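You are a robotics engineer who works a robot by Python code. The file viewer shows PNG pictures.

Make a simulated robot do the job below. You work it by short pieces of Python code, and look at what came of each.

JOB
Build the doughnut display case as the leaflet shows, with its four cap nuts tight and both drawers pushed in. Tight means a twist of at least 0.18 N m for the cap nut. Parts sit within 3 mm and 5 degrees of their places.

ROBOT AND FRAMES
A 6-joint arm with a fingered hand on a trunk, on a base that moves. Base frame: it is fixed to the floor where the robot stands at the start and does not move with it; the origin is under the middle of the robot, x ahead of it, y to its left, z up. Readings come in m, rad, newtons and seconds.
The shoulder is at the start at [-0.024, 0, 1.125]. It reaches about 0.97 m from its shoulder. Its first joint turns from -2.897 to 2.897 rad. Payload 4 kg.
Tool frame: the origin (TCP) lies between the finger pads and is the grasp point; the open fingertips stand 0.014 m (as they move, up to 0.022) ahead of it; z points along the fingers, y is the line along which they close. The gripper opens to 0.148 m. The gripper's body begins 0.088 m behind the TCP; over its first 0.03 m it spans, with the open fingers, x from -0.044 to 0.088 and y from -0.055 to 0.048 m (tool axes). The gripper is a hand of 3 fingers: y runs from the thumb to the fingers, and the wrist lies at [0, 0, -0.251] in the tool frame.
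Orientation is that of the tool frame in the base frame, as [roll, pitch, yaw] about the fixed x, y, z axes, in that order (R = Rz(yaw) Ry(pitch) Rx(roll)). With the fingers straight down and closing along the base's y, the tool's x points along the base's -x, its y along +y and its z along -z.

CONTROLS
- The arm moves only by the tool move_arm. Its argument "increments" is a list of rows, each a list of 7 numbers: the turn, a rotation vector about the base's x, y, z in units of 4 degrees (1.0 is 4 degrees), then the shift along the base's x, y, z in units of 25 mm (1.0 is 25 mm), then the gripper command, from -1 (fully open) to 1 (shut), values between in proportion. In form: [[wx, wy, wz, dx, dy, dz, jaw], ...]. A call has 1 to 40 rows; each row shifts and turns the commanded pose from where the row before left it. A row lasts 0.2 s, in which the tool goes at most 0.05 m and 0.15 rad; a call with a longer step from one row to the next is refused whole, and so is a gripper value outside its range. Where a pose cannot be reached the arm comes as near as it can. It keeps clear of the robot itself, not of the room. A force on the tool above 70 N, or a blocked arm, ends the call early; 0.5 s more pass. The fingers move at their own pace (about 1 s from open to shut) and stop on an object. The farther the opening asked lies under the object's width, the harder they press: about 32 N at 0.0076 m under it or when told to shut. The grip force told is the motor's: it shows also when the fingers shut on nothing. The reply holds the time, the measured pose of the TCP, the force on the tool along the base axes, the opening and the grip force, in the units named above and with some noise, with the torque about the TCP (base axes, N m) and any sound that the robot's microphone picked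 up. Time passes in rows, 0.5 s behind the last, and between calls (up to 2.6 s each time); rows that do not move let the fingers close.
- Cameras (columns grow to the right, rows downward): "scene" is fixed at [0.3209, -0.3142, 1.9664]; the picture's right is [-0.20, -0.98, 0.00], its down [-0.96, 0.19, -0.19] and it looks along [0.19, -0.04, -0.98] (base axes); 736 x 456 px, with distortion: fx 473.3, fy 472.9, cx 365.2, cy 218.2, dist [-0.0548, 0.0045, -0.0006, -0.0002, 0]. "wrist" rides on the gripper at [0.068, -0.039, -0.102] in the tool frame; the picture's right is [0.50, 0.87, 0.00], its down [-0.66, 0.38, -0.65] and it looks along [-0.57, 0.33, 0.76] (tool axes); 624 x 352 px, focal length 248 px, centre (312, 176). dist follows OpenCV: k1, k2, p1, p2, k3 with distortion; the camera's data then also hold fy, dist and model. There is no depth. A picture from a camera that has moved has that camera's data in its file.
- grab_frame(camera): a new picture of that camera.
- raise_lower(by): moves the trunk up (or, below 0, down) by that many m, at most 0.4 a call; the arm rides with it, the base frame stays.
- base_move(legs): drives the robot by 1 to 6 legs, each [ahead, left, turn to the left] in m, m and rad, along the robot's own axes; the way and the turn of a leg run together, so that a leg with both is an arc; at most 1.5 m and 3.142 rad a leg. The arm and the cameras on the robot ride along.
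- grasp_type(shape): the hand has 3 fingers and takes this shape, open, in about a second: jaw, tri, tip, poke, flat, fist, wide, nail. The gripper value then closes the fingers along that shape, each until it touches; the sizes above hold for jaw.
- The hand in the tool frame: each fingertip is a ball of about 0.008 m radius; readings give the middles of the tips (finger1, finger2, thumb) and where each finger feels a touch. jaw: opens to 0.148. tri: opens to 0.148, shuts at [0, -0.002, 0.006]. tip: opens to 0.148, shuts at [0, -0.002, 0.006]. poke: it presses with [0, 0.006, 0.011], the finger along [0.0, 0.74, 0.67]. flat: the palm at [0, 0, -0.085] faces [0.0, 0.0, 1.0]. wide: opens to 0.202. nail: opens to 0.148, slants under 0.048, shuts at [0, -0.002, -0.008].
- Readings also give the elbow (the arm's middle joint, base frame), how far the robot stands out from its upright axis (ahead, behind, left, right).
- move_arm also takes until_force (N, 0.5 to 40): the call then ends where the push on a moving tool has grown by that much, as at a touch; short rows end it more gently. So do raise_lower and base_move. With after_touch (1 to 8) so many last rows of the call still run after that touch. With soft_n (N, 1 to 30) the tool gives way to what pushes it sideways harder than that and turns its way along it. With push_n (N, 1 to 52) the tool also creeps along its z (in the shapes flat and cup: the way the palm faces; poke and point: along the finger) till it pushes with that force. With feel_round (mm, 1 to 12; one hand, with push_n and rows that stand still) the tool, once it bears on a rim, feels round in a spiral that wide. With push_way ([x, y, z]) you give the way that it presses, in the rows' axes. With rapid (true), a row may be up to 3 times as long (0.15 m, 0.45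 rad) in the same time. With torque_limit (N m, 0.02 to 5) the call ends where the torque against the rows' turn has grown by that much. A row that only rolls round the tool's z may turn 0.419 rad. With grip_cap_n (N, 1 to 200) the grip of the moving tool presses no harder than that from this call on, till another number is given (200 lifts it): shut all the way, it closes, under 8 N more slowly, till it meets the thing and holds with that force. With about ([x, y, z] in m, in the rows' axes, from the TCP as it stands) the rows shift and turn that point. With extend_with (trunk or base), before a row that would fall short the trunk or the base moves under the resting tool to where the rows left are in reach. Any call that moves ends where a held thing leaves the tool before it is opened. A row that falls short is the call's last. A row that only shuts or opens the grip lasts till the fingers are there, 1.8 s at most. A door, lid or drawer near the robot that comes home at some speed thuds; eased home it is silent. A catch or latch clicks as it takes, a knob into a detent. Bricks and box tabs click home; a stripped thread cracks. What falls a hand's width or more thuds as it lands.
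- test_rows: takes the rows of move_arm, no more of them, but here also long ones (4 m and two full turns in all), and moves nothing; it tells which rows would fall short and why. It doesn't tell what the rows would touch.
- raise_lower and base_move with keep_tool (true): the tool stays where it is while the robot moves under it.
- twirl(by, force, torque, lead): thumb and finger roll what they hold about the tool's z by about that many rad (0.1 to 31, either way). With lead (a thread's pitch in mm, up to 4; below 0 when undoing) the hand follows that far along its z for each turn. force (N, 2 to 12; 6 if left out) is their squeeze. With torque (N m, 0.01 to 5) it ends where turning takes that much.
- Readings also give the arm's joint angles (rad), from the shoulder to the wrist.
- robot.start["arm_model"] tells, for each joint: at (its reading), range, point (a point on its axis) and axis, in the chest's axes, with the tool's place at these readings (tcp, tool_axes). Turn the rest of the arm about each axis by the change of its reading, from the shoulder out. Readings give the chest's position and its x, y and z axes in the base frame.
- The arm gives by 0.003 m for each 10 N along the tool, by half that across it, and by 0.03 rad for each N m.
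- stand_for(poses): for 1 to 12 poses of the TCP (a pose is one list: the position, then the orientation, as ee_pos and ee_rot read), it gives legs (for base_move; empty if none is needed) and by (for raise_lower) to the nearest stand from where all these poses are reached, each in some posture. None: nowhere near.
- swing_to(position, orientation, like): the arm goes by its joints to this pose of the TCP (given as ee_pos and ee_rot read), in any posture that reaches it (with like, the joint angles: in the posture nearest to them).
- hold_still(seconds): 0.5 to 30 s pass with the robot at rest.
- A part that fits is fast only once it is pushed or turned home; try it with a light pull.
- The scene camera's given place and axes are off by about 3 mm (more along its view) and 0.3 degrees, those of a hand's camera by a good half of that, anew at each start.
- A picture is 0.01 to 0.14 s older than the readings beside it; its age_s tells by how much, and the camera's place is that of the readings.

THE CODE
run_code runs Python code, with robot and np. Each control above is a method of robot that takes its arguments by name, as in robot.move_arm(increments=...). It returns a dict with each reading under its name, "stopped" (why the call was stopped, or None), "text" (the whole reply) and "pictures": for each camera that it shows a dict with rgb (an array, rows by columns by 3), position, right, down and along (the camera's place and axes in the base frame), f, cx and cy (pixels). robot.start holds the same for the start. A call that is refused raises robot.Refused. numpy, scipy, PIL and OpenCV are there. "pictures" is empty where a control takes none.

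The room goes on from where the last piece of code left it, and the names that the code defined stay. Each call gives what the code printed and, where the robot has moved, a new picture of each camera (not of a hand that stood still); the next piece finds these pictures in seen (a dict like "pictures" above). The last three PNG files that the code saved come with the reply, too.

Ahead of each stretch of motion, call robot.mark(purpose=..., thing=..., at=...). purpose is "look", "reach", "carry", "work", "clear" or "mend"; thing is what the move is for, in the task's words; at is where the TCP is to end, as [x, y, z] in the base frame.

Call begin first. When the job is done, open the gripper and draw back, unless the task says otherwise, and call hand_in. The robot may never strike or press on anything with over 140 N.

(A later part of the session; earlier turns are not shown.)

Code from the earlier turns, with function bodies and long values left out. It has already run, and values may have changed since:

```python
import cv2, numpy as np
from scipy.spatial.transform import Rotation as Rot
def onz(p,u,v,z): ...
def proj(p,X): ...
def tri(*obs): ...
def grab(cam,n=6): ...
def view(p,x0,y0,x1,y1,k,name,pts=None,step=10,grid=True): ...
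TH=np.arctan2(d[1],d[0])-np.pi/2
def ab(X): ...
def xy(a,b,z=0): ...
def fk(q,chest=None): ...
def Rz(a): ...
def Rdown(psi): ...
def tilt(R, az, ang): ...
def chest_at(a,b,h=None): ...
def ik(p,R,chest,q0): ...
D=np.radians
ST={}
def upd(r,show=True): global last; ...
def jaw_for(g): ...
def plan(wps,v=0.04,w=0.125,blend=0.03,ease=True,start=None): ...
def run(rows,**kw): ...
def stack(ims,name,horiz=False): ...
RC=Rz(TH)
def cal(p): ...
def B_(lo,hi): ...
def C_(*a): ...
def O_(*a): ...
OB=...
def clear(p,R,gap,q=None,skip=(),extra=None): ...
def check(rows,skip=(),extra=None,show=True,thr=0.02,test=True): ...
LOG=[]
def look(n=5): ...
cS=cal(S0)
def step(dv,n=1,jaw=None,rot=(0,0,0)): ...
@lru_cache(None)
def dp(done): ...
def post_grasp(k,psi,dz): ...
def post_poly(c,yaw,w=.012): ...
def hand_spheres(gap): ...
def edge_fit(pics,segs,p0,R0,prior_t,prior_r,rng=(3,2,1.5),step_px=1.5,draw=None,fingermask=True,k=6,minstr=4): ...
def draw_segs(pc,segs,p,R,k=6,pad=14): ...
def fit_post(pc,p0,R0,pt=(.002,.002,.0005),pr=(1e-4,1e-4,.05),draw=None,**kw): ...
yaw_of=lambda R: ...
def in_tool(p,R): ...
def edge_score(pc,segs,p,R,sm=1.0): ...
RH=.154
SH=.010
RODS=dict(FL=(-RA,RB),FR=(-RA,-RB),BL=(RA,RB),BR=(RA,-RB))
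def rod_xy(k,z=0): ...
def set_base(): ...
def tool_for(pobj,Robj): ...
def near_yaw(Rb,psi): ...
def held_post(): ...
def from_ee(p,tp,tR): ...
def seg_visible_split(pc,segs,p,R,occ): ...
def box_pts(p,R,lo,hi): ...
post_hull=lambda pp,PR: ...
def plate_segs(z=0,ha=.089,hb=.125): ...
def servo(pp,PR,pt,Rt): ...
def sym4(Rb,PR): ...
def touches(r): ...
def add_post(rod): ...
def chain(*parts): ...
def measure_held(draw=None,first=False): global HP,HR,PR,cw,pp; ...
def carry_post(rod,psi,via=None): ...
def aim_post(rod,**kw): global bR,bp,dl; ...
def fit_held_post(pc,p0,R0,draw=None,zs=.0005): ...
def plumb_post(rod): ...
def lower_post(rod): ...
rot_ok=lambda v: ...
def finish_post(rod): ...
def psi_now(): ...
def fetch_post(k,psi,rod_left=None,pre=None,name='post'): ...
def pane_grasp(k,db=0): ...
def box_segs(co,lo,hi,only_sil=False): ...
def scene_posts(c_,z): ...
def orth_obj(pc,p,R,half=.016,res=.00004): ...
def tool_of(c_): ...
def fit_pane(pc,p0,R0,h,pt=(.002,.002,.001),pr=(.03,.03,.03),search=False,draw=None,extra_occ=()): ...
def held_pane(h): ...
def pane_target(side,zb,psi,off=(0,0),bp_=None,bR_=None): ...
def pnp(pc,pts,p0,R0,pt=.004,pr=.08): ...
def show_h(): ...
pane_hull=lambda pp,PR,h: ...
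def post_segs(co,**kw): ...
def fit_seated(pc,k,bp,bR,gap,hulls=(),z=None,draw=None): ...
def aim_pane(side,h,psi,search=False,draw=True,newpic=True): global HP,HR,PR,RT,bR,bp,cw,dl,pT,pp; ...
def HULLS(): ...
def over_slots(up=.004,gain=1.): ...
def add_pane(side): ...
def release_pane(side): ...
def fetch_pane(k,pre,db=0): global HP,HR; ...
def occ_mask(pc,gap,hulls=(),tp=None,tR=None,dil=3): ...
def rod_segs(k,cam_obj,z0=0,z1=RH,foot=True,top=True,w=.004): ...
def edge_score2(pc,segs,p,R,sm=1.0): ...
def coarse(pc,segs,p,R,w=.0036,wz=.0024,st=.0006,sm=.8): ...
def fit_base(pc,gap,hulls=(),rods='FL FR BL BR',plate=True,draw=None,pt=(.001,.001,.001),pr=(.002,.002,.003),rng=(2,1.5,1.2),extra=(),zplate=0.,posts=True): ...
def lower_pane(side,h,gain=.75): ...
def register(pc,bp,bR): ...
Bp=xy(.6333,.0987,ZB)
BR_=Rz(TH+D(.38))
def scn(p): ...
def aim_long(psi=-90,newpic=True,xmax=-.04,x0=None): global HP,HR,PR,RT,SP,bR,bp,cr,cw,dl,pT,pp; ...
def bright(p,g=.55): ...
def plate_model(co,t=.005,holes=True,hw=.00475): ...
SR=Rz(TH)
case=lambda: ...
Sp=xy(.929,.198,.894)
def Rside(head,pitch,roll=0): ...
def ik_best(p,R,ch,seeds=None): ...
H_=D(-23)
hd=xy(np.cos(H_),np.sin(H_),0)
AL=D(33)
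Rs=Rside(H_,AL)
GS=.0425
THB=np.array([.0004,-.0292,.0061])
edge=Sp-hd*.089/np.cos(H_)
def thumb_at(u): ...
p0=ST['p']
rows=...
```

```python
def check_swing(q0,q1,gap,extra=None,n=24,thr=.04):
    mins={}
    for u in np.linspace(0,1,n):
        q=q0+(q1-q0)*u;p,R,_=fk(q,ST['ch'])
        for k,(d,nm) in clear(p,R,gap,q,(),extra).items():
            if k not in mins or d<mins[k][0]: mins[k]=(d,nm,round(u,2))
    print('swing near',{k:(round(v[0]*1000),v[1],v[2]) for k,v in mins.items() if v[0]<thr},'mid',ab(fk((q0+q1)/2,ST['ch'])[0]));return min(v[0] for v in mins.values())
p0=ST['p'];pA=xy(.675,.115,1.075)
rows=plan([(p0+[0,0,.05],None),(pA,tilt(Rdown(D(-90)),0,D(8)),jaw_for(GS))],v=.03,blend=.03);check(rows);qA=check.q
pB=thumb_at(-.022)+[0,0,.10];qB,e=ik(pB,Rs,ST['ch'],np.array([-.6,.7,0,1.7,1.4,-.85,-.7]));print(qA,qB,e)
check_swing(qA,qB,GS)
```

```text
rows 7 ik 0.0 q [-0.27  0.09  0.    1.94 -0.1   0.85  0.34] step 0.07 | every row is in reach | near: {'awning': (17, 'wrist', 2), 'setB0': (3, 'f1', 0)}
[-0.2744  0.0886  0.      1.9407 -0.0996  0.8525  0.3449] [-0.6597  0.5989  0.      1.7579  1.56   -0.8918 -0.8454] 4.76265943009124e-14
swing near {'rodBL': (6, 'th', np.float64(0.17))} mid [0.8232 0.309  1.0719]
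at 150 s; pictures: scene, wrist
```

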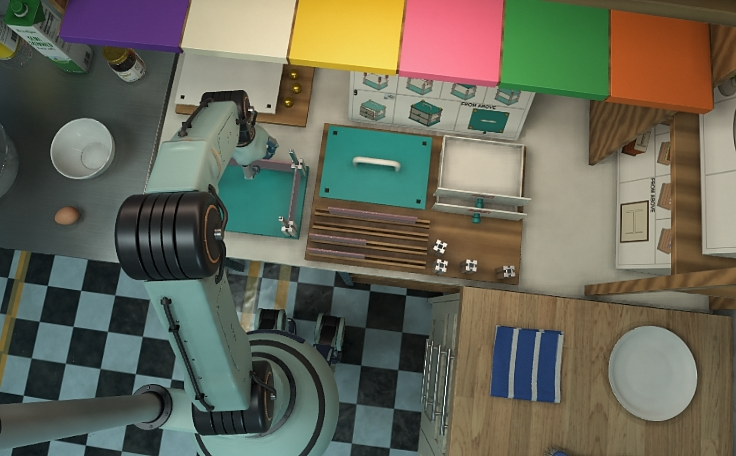

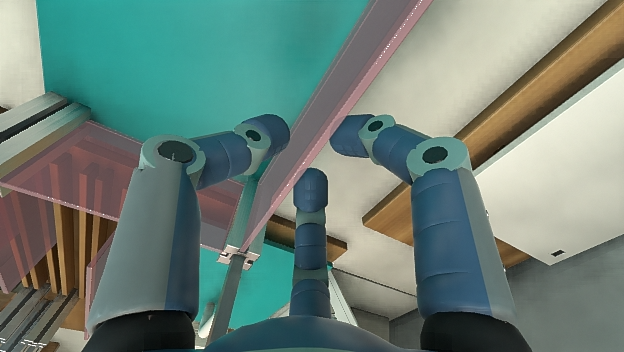

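```python
pA=xy(.775,.27,1.115)
rows=plan([(p0+[0,0,.05],None),(xy(.685,.12,1.10),tilt(Rdown(D(-85)),0,D(8)),jaw_for(GS)),(pA,Rside(D(24),D(55)))],v=.033,blend=.04);ok=check(rows,thr=.03);qA=check.q
pB=thumb_at(-.022)+[0,0,.15];qB,e=ik(pB,Rs,ST['ch'],np.array([-.6,.7,0,1.7,1.4,-.85,-.7]));print(qA,qB,e)
m=check_swing(qA,qB,GS,thr=.08)
if ok and m>.025:
    robot.mark(purpose='reach',thing='shelf',at=list(thumb_at(.048)));run(rows)
    r=upd(robot.swing_to(position=[float(x) for x in pB],orientation=[float(x) for x in Rot.from_matrix(Rs).as_euler('xyz')],like=[float(x) for x in qB]));print(ST['q'],ab(ST['ch'][0]))
    rows=plan([(thumb_at(-.022)+[0,0,.005],Rs)],v=.025)
    if check(rows,thr=.03): r=run(rows);print(touches(r));W=look();SP=grab('scene',6)
```

```text
rows 12 ik 0.0 q [-0.48  0.19  0.    1.81 -0.24  0.42  0.24] step 0.1 | every row is in reach | near: {'awning': (14, 'wrist', 2), 'setB0': (3, 'f1', 0)}
[-0.4843  0.1937  0.      1.8136 -0.2358  0.415   0.2437] [-0.6677  0.5106  0.      1.7422  1.6483 -0.9012 -0.9782] 1.2501382843542638e-12
swing near {'awning': (21, 'body', np.float64(0.35)), 'rodBL': (56, 'body', np.float64(1.0))} mid [0.8468 0.3634 1.1402]
at 150 s; pictures: scene, wrist
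```

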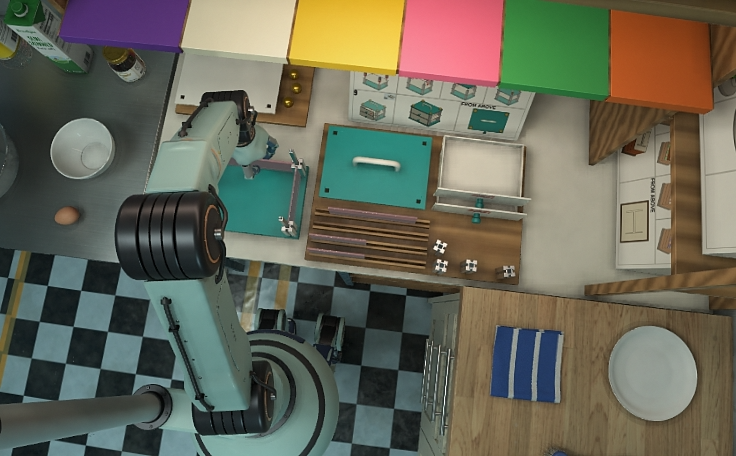

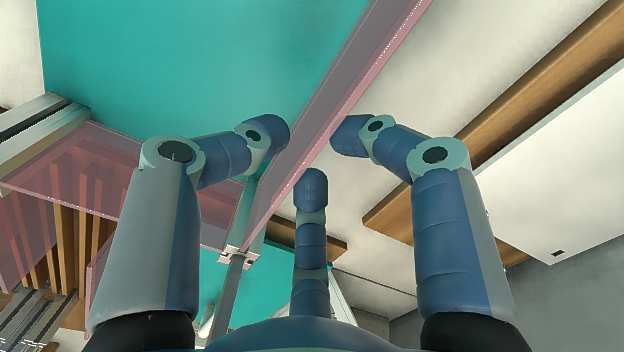

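```python
best=[]
for za in(1.07,1.085,1.10):
  for aa in(.74,.765):
    for dz in(.10,.12):
        qa,e=ik(xy(aa,.29,za),Rside(D(26),D(48)),ST['ch'],qA);pb=thumb_at(-.022)+[0,0,dz];qb,e=ik(pb,Rs,ST['ch'],qB)
        print(za,aa,dz,end=' ');best.append((check_swing(qa,qb,GS,thr=.06,n=14),za,aa,dz))
print(max(best))
```

```text
1.07 0.74 0.1 swing near {'rodBL': (29, 'body', np.float64(1.0))} mid [0.8083 0.3894 1.0916]
1.07 0.74 0.12 swing near {'rodBL': (36, 'body', np.float64(1.0))} mid [0.81   0.3887 1.1052]
1.07 0.765 0.1 swing near {'rodBL': (29, 'body', np.float64(1.0))} mid [0.8287 0.3759 1.0903]
1.07 0.765 0.12 swing near {'rodBL': (36, 'body', np.float64(1.0))} mid [0.8303 0.3752 1.104 ]
1.085 0.74 0.1 swing near {'rodBL': (29, 'body', np.float64(1.0))} mid [0.8134 0.3819 1.099 ]
1.085 0.74 0.12 swing near {'rodBL': (36, 'body', np.float64(1.0))} mid [0.8149 0.3812 1.1126]
1.085 0.765 0.1 swing near {'rodBL': (29, 'body', np.float64(1.0))} mid [0.8317 0.3705 1.0967]
1.085 0.765 0.12 swing near {'rodBL': (36, 'body', np.float64(1.0))} mid [0.8331 0.3698 1.1103]
1.1 0.74 0.1 swing near {'rodBL': (29, 'body', np.float64(1.0))} mid [0.8163 0.3778 1.1062]
1.1 0.74 0.12 swing near {'awning': (58, 'body', np.float64(0.46)), 'rodBL': (36, 'body', np.float64(1.0))} mid [0.8176 0.3769 1.1196]
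1.1 0.765 0.1 swing near {'awning': (58, 'body', np.float64(0.0)), 'rodBL': (29, 'body', np.float64(1.0))} mid [0.8332 0.3683 1.1035]
1.1 0.765 0.12 swing near {'awning': (52, 'body', np.float64(0.38)), 'rodBL': (36, 'body', np.float64(1.0))} mid [0.8344 0.3675 1.117 ]
(0.03556115002357439, 1.1, 0.74, 0.12)
at 150 s; pictures: none, as the robot has not moved
```

```python
rows=plan([(p0+[0,0,.05],None),(xy(.68,.13,1.10),tilt(Rdown(D(-85)),0,D(8)),jaw_for(GS)),(xy(.745,.29,1.095),Rside(D(26),D(48)))],v=.033,blend=.04);ok=check(rows,thr=.035);qA=check.q
pB=thumb_at(-.022)+[0,0,.12];qB,e=ik(pB,Rs,ST['ch'],qB)
m=check_swing(qA,qB,GS,thr=.08)
if ok and m>.025:
    robot.mark(purpose='reach',thing='shelf',at=list(thumb_at(.048)));run(rows)
    r=upd(robot.swing_to(position=[float(x) for x in pB],orientation=[float(x) for x in Rot.from_matrix(Rs).as_euler('xyz')],like=[float(x) for x in qB]));print(ST['q'],ab(ST['ch'][0]))
    rows=plan([(thumb_at(-.022)+[0,0,.005],Rs)],v=.025)
    if check(rows,thr=.03): r=run(rows);print(touches(r));W=look();SP=grab('scene',6)
```

```text
rows 13 ik 0.0 q [-0.55  0.15  0.    2.01 -0.75  0.18  0.77] step 0.19 | every row is in reach | near: {'awning': (14, 'wrist', 2), 'rodBL': (34, 'th', 9), 'setB0': (3, 'f1', 0)}
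swing near {'awning': (59, 'body', np.float64(0.48)), 'rodBL': (36, 'body', np.float64(1.0)), 'setBL': (78, 'th', np.float64(1.0))} mid [0.8204 0.3759 1.1169]
t 153.0 stop None | ab [0.7427 0.2914 1.0962] F [0.4, -0.2, -0.5] T [0.02, 0.04, 0.0] gap 0.0418 grip 0.1
t 156.1 stop None | ab [0.8291 0.2397 1.0233] F [0.6, -0.1, -0.6] T [-0.03, 0.01, -0.02] gap 0.0418 grip 0.1
[-0.663  0.562  0.     1.754  1.597 -0.895 -0.899] [0.1993 0.0008 1.1294]
rows 6 ik 0.0 q [-0.64  0.79  0.    1.74  1.41 -0.9  -0.63] step 0.06 | every row is in reach | near: {'counter': (12, 'th', 5), 'shelf': (12, 'th', 4), 'rodBL': (23, 'body', 5), 'setBL': (18, 'body', 5), 'tray2': (6, 'th', 5), 'railL': (23, 'f1', 5)}
t 157.7 stop None | ab [0.8298 0.2407 0.9111] F [0.3, 1.5, 0.6] T [-0.02, -0.01, 0.02] gap 0.0418 grip 0.0
['fingertips: [[0.0248, 0.0145, 0.0059], [-0.0255, 0.0135, 0.0059], [0.0005, -0.0293, 0.0054]]']
cam in tool [ 0.066  -0.0396 -0.1026] [-0.19 -0.1  -0.  ]
at 158 s; pictures: scene, wrist
```

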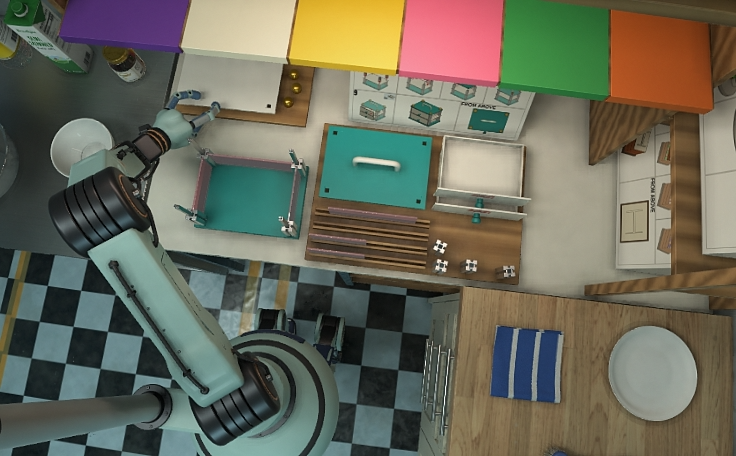

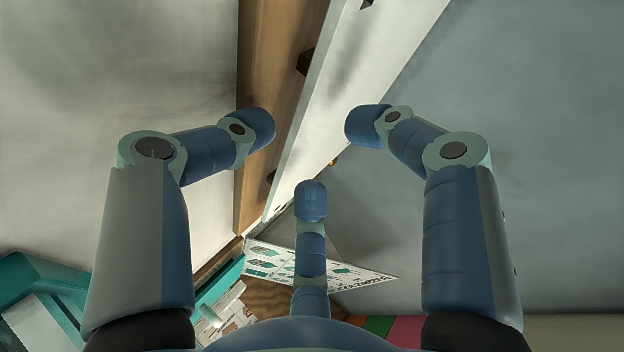

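```python
import inspect
print(ab(ST['p']) if isinstance(ST,dict) else ST)
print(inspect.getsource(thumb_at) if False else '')
from PIL import Image
Image.fromarray(W['rgb']).resize((1248,704),Image.LANCZOS).save('w.png')
Image.fromarray(SP['rgb']).resize((1472,912),Image.LANCZOS).save('s.png')
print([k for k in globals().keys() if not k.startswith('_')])
```

```text
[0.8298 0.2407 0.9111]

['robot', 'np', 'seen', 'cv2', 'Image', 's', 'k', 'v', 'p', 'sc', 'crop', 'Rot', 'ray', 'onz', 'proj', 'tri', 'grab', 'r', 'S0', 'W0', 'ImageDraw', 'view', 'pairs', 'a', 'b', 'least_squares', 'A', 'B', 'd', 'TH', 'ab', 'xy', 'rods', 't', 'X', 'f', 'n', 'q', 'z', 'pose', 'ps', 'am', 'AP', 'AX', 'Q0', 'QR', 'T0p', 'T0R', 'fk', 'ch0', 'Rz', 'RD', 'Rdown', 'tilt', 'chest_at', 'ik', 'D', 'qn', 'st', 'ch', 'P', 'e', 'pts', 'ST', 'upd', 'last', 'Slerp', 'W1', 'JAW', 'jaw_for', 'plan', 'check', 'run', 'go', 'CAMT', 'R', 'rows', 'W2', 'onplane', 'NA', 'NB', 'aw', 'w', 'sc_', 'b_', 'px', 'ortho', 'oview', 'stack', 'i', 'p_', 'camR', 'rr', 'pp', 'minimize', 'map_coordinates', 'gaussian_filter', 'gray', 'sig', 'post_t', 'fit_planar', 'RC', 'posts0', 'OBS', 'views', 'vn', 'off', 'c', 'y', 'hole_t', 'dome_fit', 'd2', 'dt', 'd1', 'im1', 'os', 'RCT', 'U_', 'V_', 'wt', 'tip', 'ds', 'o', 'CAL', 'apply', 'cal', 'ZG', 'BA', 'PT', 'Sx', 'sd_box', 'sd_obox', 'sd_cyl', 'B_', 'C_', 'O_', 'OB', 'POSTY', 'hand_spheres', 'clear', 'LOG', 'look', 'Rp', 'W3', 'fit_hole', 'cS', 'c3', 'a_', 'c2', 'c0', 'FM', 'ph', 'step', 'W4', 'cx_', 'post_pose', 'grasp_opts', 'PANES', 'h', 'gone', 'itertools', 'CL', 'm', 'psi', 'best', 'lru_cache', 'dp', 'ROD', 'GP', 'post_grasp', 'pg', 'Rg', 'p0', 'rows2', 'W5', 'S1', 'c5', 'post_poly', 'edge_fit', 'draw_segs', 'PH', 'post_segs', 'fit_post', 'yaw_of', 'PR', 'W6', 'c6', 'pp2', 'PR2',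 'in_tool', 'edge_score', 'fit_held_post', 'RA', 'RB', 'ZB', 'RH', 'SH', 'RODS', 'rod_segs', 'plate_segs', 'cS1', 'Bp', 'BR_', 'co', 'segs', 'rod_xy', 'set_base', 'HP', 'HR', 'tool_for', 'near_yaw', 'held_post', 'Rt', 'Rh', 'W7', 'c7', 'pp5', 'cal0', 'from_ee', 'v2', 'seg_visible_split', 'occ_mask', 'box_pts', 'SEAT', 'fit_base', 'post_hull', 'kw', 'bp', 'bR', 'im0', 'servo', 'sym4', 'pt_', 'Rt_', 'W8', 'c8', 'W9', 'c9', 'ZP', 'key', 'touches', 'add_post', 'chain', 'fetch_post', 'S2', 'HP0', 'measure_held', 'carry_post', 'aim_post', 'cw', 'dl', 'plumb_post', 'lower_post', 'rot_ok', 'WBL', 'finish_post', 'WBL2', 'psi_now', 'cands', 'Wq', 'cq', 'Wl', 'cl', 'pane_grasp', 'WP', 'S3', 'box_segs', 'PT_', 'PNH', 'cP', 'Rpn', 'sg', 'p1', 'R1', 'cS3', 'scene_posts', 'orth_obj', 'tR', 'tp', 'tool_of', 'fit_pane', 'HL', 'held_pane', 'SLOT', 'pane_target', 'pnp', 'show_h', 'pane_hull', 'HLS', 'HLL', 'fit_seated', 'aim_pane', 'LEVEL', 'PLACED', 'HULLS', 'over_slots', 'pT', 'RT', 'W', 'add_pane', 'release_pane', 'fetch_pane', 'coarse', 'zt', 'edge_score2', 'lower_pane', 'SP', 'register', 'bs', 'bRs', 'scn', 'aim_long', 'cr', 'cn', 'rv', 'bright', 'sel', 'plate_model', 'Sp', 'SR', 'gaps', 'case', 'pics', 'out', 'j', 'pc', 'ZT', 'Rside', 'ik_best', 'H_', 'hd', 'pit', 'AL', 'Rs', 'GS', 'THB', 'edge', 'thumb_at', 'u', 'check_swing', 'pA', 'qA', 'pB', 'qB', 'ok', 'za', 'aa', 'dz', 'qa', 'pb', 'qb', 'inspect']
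at 158 s; pictures: w.png, s.png
```

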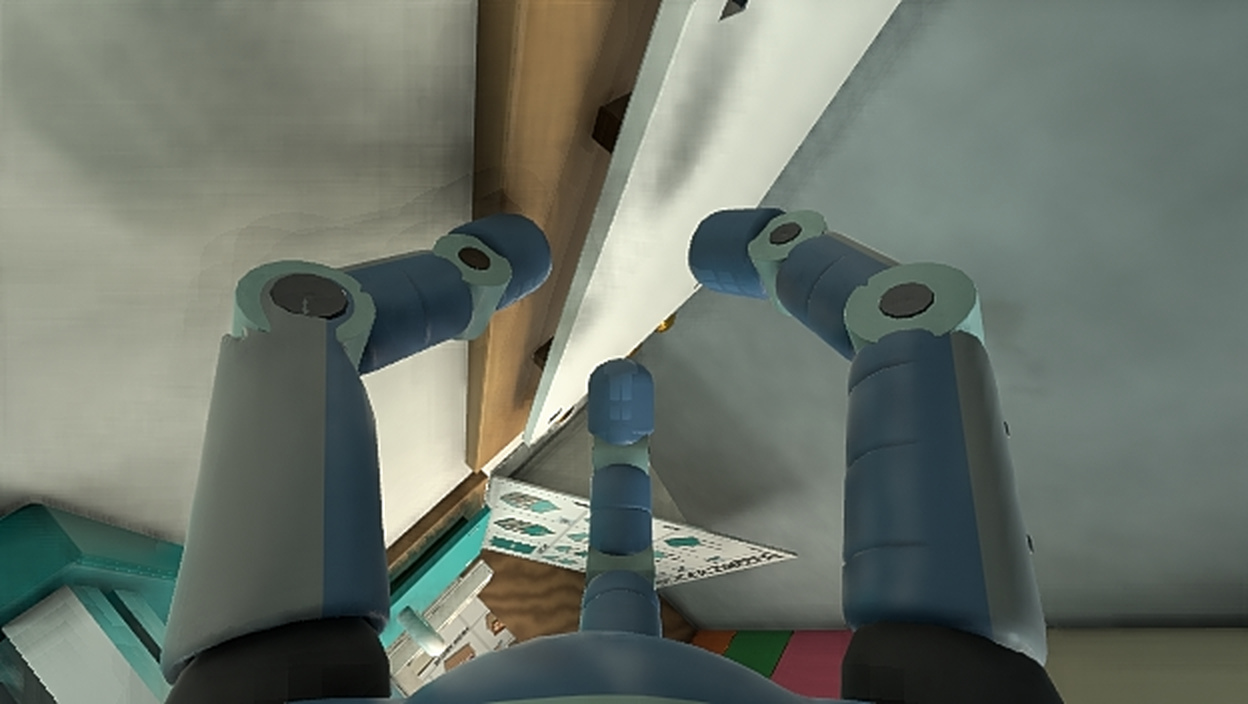

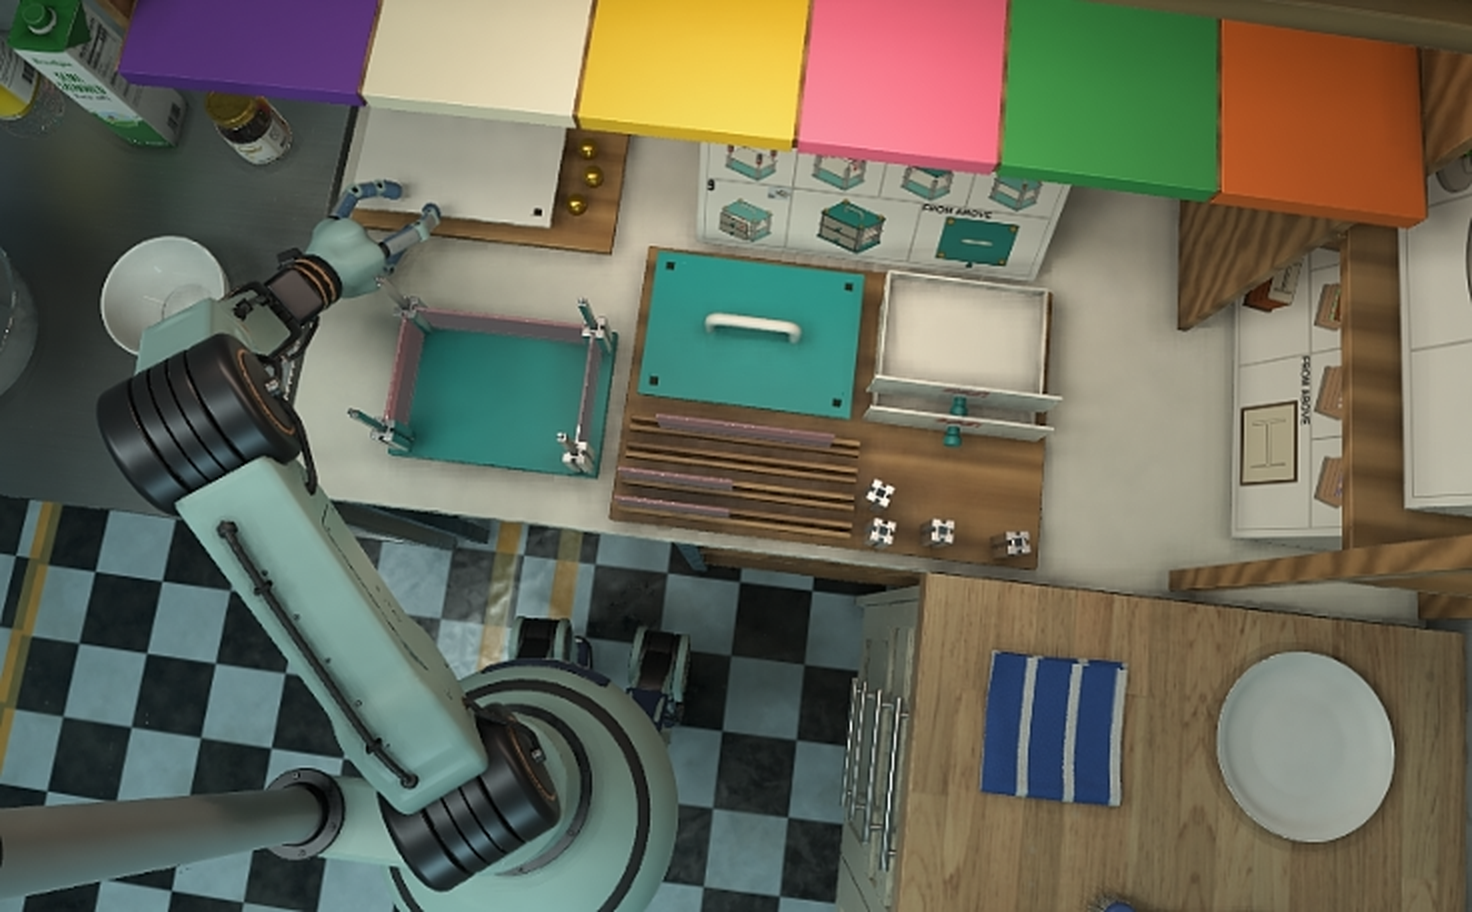

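```python
print(OB.keys())
print('THB',THB,'edge',edge,'hd',hd)
for u_ in (-.022,0,.02,.048): print(u_,ab(thumb_at(u_)))
print(ST)
```

```text
dict_keys(['awning', 'wall', 'counter', 'steel', 'table', 'side', 'lid', 'handle', 'drawers', 'dfronts', 'knobs', 'shelf', 'bowl', 'bottle', 'leaflet', 'rodFL', 'rodFR', 'rodBL', 'rodBR', 'base', 'postA', 'postB', 'postE', 'postH', 'dfront2', 'paneL2', 'panes3', 'panes1', 'knob2', 'setFR', 'setBR', 'setBL', 'setFL', 'setR0', 'setL0', 'tray2', 'railL', 'railR', 'setB0'])
THB [ 0.0004 -0.0292  0.0061] edge [ 0.8716 -0.0382  0.877 ] hd [ 0.7525 -0.6586  0.    ]
-0.022 [0.8295 0.2398 0.9048]
0 [0.8498 0.2312 0.9048]
0.02 [0.8682 0.2234 0.9048]
0.048 [0.894  0.2124 0.9048]
{'p': array([ 0.8635, -0.0304,  0.9111]), 'R': array([[ 0.654 ,  0.4065,  0.6381],
       [ 0.7565, -0.3514, -0.5515],
       [ 0.    ,  0.8434, -0.5373]]), 'q': array([-0.644,  0.789,  0.   ,  1.742,  1.398, -0.899, -0.616]), 'ch': (array([ 0.1896, -0.0616,  1.1294]), array([[ 0.9461,  0.2981,  0.1262],
       [-0.2955,  0.9545, -0.0394],
       [-0.1322,  0.    ,  0.9912]]))}
at 158 s; pictures: none, as the robot has not moved
```

```python
cw=cal(W);tp,tR=tool_of(cw)
print('tool by cam',ab(tp),'ee',ab(ST['p']))
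co=SR.T@(cw['position']-Sp)
segs=plate_model(co,t=.006)
occ=occ_mask(cw,GS)
segs=seg_visible_split(cw,segs,Sp,SR,occ)
p1,R1=edge_fit([cw],segs,Sp,SR,(.002,.002,.003),(.003,.003,.01),rng=(4,3,2),draw='a.png',fingermask=False)
print(ab(Sp),ab(p1),yaw_of(R1),edge_fit.info)
print('thumb',ab(tp+tR@THB))
print(last['text'])
```

```text
tool by cam [0.8279 0.2382 0.9115] ee [0.8298 0.2407 0.9111]
[0.929 0.198 0.894] [0.9294 0.1958 0.8926] -0.14866265372511112 (235, 0.18681861422922197)
thumb [0.8183 0.2427 0.8836]
clock: 157.7
ee_pos: [0.8635, -0.0304, 0.9111]
ee_rot: [2.138, 0.0, 0.858]
ft_force: [0.3, 1.5, 0.6]
ft_torque: [-0.02, -0.01, 0.02]
finger_gap: 0.0418
gripper_force: 0.0
shape: jaw
fingertips: [[0.0248, 0.0145, 0.0059], [-0.0255, 0.0135, 0.0059], [0.0005, -0.0293, 0.0054]]
joint angles: [-0.644, 0.789, 0.0, 1.742, 1.398, -0.899, -0.616]
elbow: [0.5182, 0.0174, 1.329]
joints allow a turn about the tool's z of: [3.491, -2.269]
trunk travel left (down, up): [-0.275, 0.042]
robot x, y, heading: [0.2406, -0.0776, -0.302]
stands out: [0.613, 0.278, 0.378, 0.26]
chest position: [0.1896, -0.0616, 1.1294]
chest axes: [[0.9461, -0.2955, -0.1322], [0.2981, 0.9545, 0.0], [0.1262, -0.0394, 0.9912]]
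stops so far: 1
at 158 s; pictures: a.png
```

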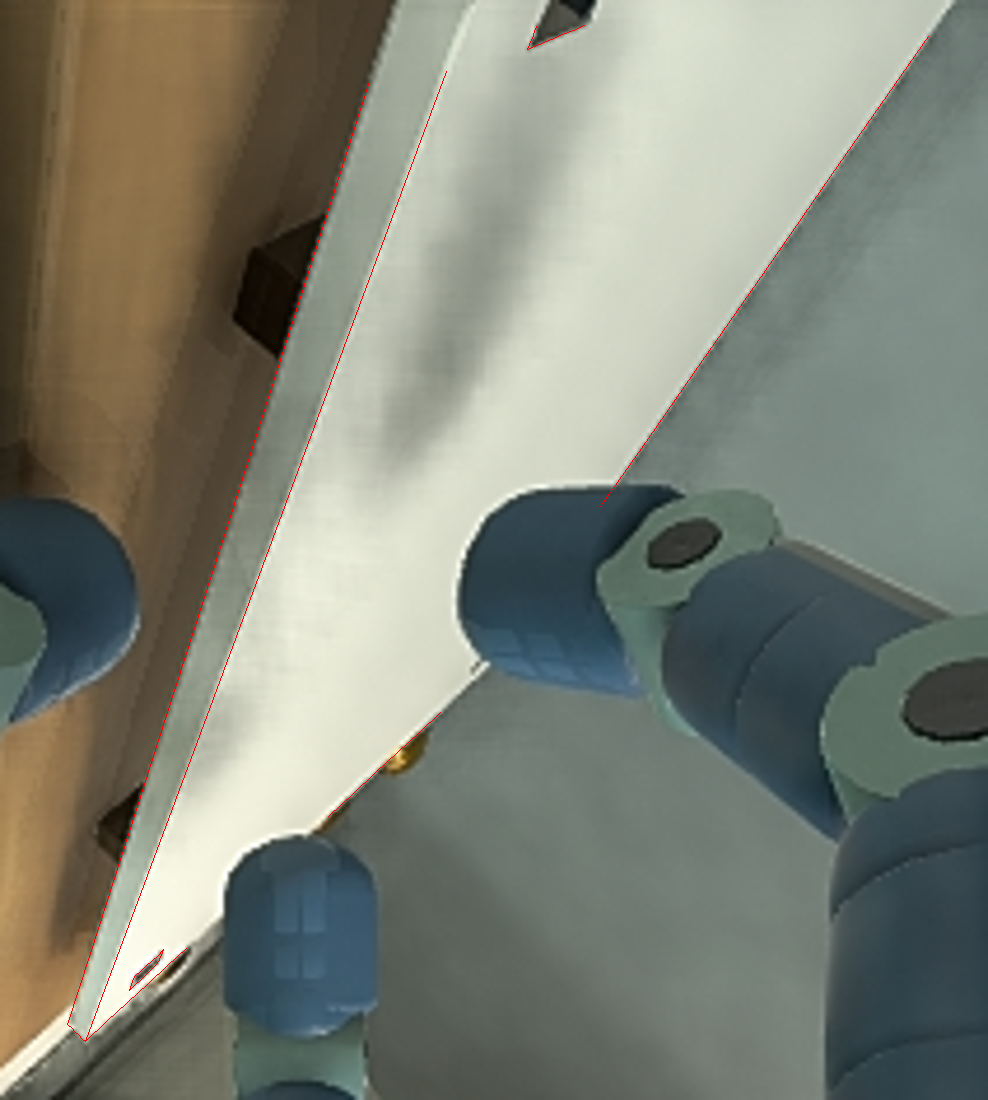

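```python
dz=np.array([0,0,-.0008])+xy(.002,0,0)
pg=thumb_at(.048)+dz
robot.mark(purpose='reach',thing='shelf',at=list(pg))
rows=plan([(thumb_at(-.018)+dz,Rs),(thumb_at(.012)+dz,Rs)],v=.006,blend=.004)
check(rows,skip=['shelf'])
r=run(rows,until_force=5);print(touches(r))
W=look();cw=cal(W);tp,tR=tool_of(cw)
co=SR.T@(cw['position']-Sp)
segs=seg_visible_split(cw,plate_model(co,t=.006),Sp,SR,occ_mask(cw,GS))
p1,R1=edge_fit([cw],segs,p1,R1,(.002,.002,.003),(.003,.003,.01),rng=(4,3,2),draw='a.png',fingermask=False)
print(ab(p1),yaw_of(R1),edge_fit.info,'thumb',ab(tp+tR@THB))
```

```text
rows 8 ik 0.0 q [-0.59  0.83  0.    1.66  1.4  -0.86 -0.67] step 0.01 | every row is in reach | near: {'counter': (6, 'th', 2), 'setBL': (19, 'body', 0), 'tray2': (-1, 'th', 7), 'railL': (17, 'f1', 2)}
t 160.2 stop stopped in row 8: the force on the tool changed by as much as was asked; the commanded pose now lies on the row's line, as far along as the tool got | ab [0.8613 0.2259 0.9067] F [0.9, -0.4, 4.7] T [0.06, 0.02, 0.01] gap 0.0408 grip 0.1
['fingertips: [[0.0248, 0.0145, 0.0059], [-0.0255, 0.0135, 0.0059], [0.0005, -0.0293, 0.0054]]', 'touch: [-, -, [-0.0006, -0.0345, 0.0101]]']
cam in tool [ 0.0689 -0.0393 -0.1025] [-0.07 -0.   -0.04]
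[0.9307 0.1934 0.8923] -0.15369290619311185 (324, 0.20047638575715743) thumb [0.8512 0.2311 0.8795]
at 160 s; pictures: scene, wrist, a.png
```

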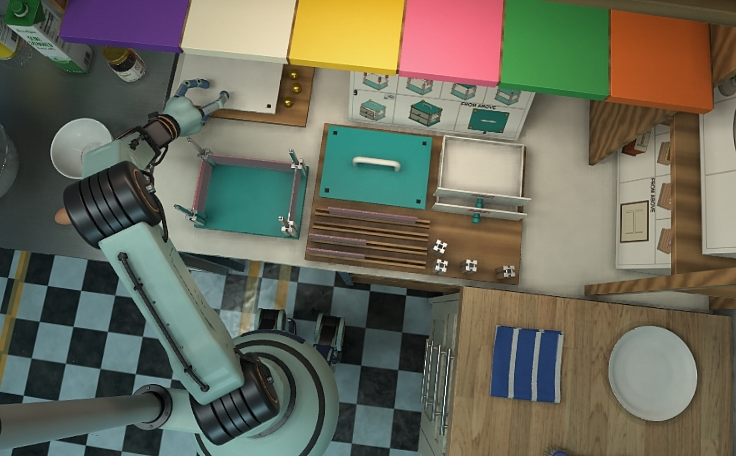

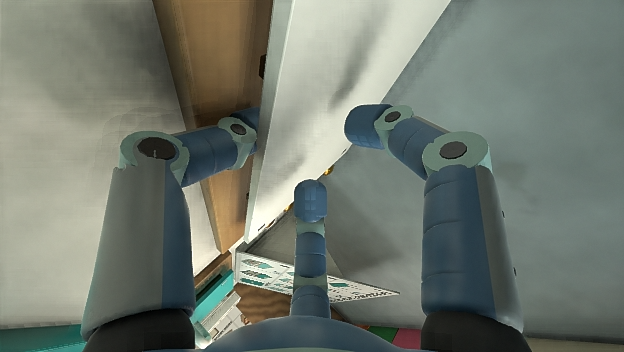

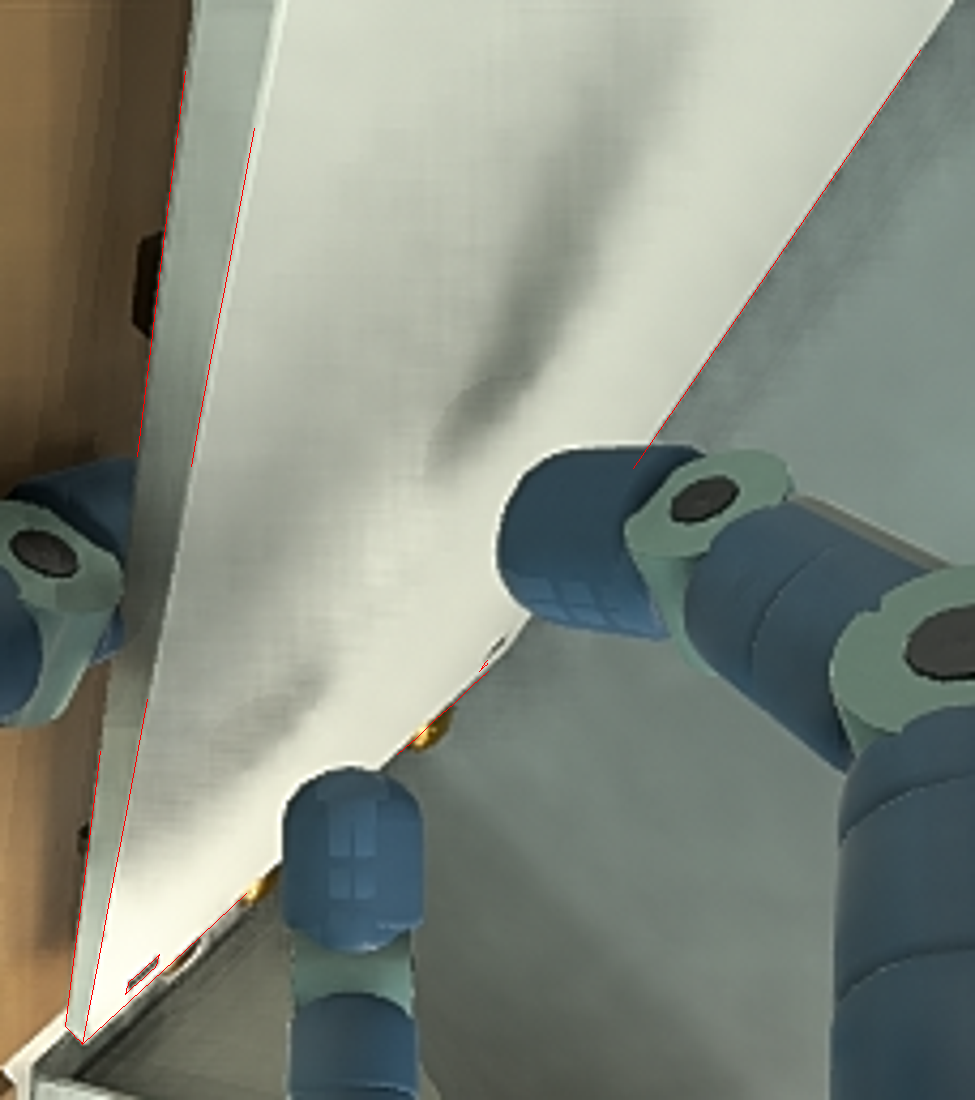

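```python
print(ab(W['ee_pos']),np.degrees(Rot.from_matrix(ST['R']@Rs.T).as_rotvec())@RC, (R1[:,2]@RC))
rem=(pg-ST['p'])@hd;print(rem)
rows=step(hd*.001+[0,0,.0015])+step(hd*(rem-.001),7)
r=run(rows,until_force=5);print(touches(r))
W=look();cw=cal(W);tp,tR=tool_of(cw)
co=SR.T@(cw['position']-Sp)
segs=seg_visible_split(cw,plate_model(co,t=.006),p1,R1,occ_mask(cw,GS))
p2,R2=edge_fit([cw],segs,p1,R1,(.003,.003,.003),(.01,.01,.02),rng=(5,3,2),draw='a.png',fingermask=False)
print(ab(p2),yaw_of(R2),R2[:,2]@RC,edge_fit.info,'thumb',ab(tp+tR@THB))
```

```text
Traceback (most recent call last):
  File "code100", line 1, in <module>
    print(ab(W['ee_pos']),np.degrees(Rot.from_matrix(ST['R']@Rs.T).as_rotvec())@RC, (R1[:,2]@RC))
          ~~^^^^^^^^^^^^^
  File "code5", line 6, in ab
    def ab(X): X=np.array(X);return np.array([X[0]*np.cos(TH)+X[1]*np.sin(TH),-X[0]*np.sin(TH)+X[1]*np.cos(TH),X[2]])
                                              ~^^^
IndexError: too many indices for array: array is 0-dimensional, but 1 were indexed
at 160 s; pictures: none, as the robot has not moved
```

```python
print(np.degrees(Rot.from_matrix(ST['R']@Rs.T).as_rotvec())@RC, (R1[:,2]@RC))
rem=(pg-ST['p'])@hd;print(rem)
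rows=step(hd*.001+[0,0,.0015])+step(hd*(rem-.001),7)
r=run(rows,until_force=5);print(touches(r))
W=look();cw=cal(W);tp,tR=tool_of(cw)
co=SR.T@(cw['position']-Sp)
segs=seg_visible_split(cw,plate_model(co,t=.006),p1,R1,occ_mask(cw,GS))
p2,R2=edge_fit([cw],segs,p1,R1,(.003,.003,.003),(.01,.01,.02),rng=(5,3,2),draw='a.png',fingermask=False)
print(ab(p2),yaw_of(R2),R2[:,2]@RC,edge_fit.info,'thumb',ab(tp+tR@THB))
```

```text
[ 0.4419  0.0131 -0.3371] [-0.0067  0.0051  1.    ]
0.03711899605319183
t 162.3 stop None | ab [0.8931 0.2124 0.9072] F [-1.8, 1.6, 4.6] T [0.04, 0.13, -0.02] gap 0.0417 grip 0.1
['fingertips: [[0.0248, 0.0145, 0.0059], [-0.0255, 0.0135, 0.0059], [0.0005, -0.0293, 0.0054]]', 'touch: [-, -, [-0.0002, -0.0347, 0.0077]]']
cam in tool [ 0.0681 -0.0398 -0.1013] [-0.3   0.06 -0.16]
[0.9302 0.1976 0.8935] -0.6406243524550125 [-0.012   0.009   0.9999] (204, 0.6024673776406226) thumb [0.8831 0.2164 0.8794]
at 162 s; pictures: scene, wrist, a.png
```

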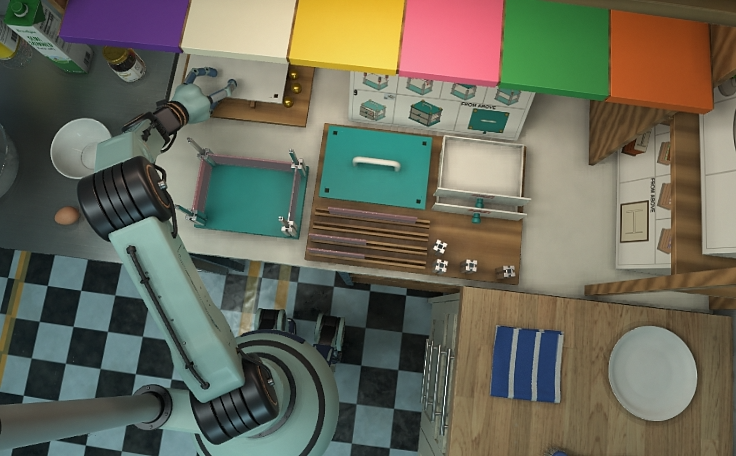

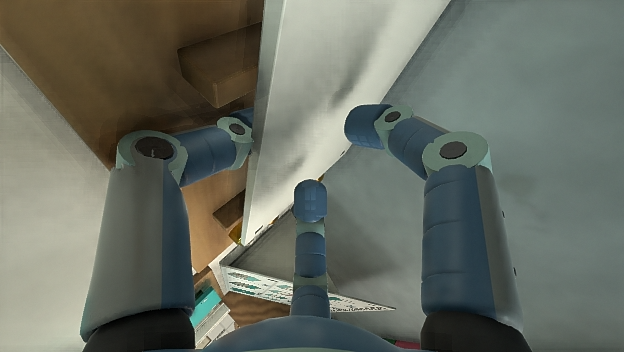

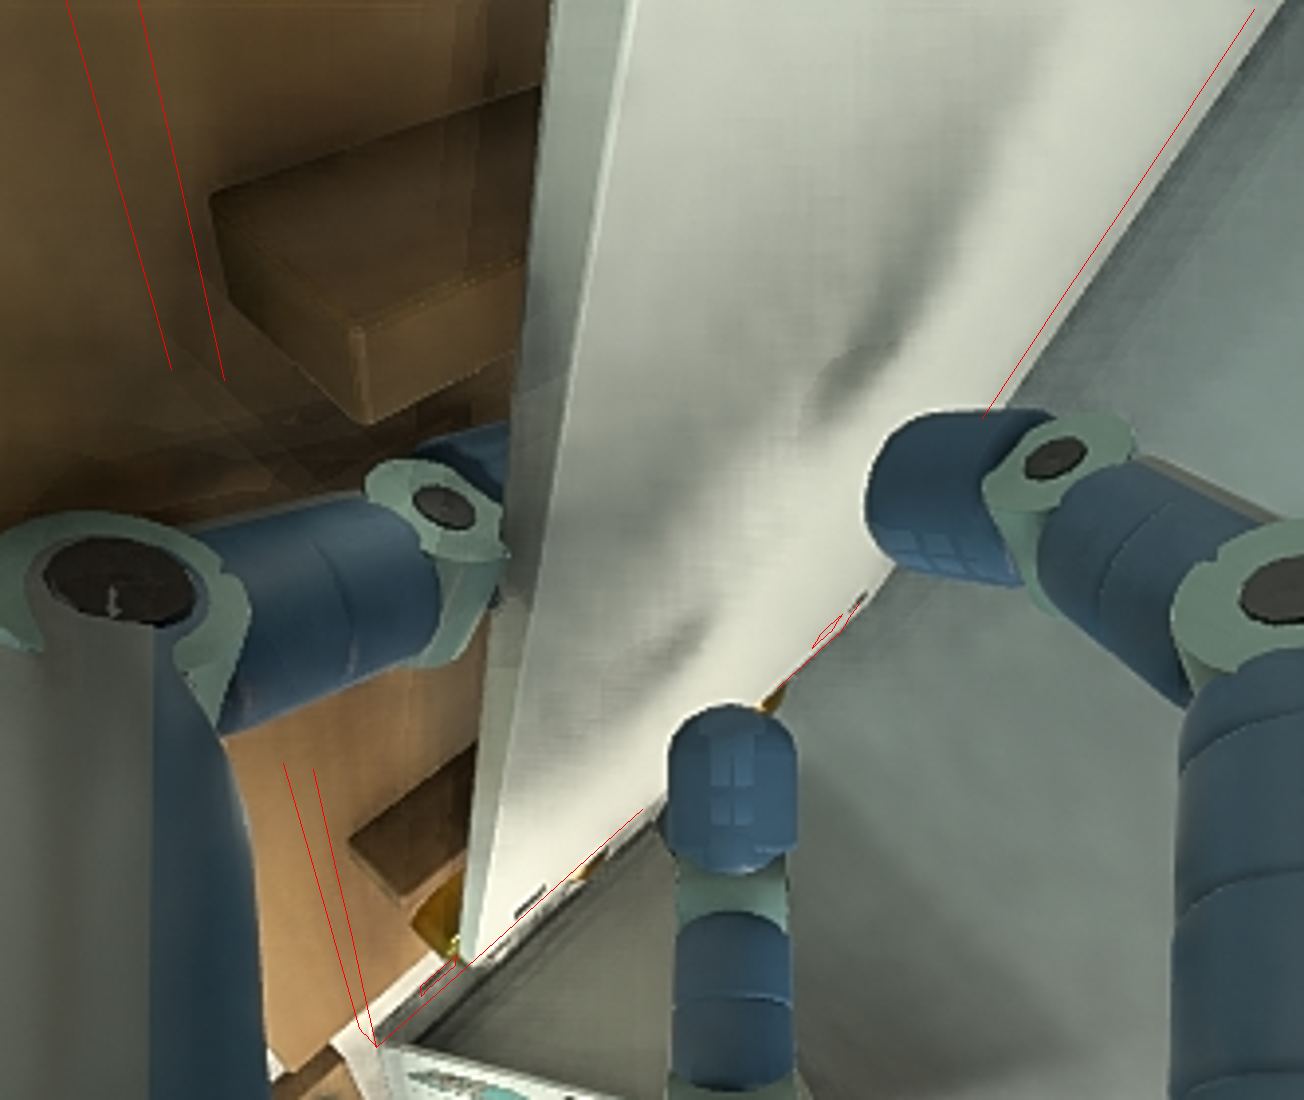

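```python
SP2=grab('scene',8);cs=scn(SP2);cs0=scn(SP)
ims=[]
for pc in (SP,SP2):
    ims.append(Image.fromarray(pc['rgb'][45:140,160:330]).resize((170*7,95*7),Image.BICUBIC))
stack(ims,'b.png',False) if 'stack' in globals() else None
p0=p1+hd*.029
best=None
for yw in np.arange(-8,8.1,1):
  for da in np.arange(.015,.04,.002):
    for db in np.arange(-.02,.004,.002):
        pc_=p1+xy(da,db,0);Rc=Rz(D(yw))@SR;co=Rc.T@(cw['position']-pc_)
        # corner FR top and bottom
        e=np.linalg.norm(proj(cw,pc_+Rc@[-.089,-.125,0])-[246.5,245.5])
        if best is None or e<best[0]: best=(e,yw,da,db)
print(best)
view(W,170,0,460,300,4,'a.png')
```

```text
(np.float64(0.1456881551528903), np.float64(4.0), np.float64(0.023000000000000007), np.float64(-0.018000000000000002))
at 162 s; pictures: b.png, a.png
```

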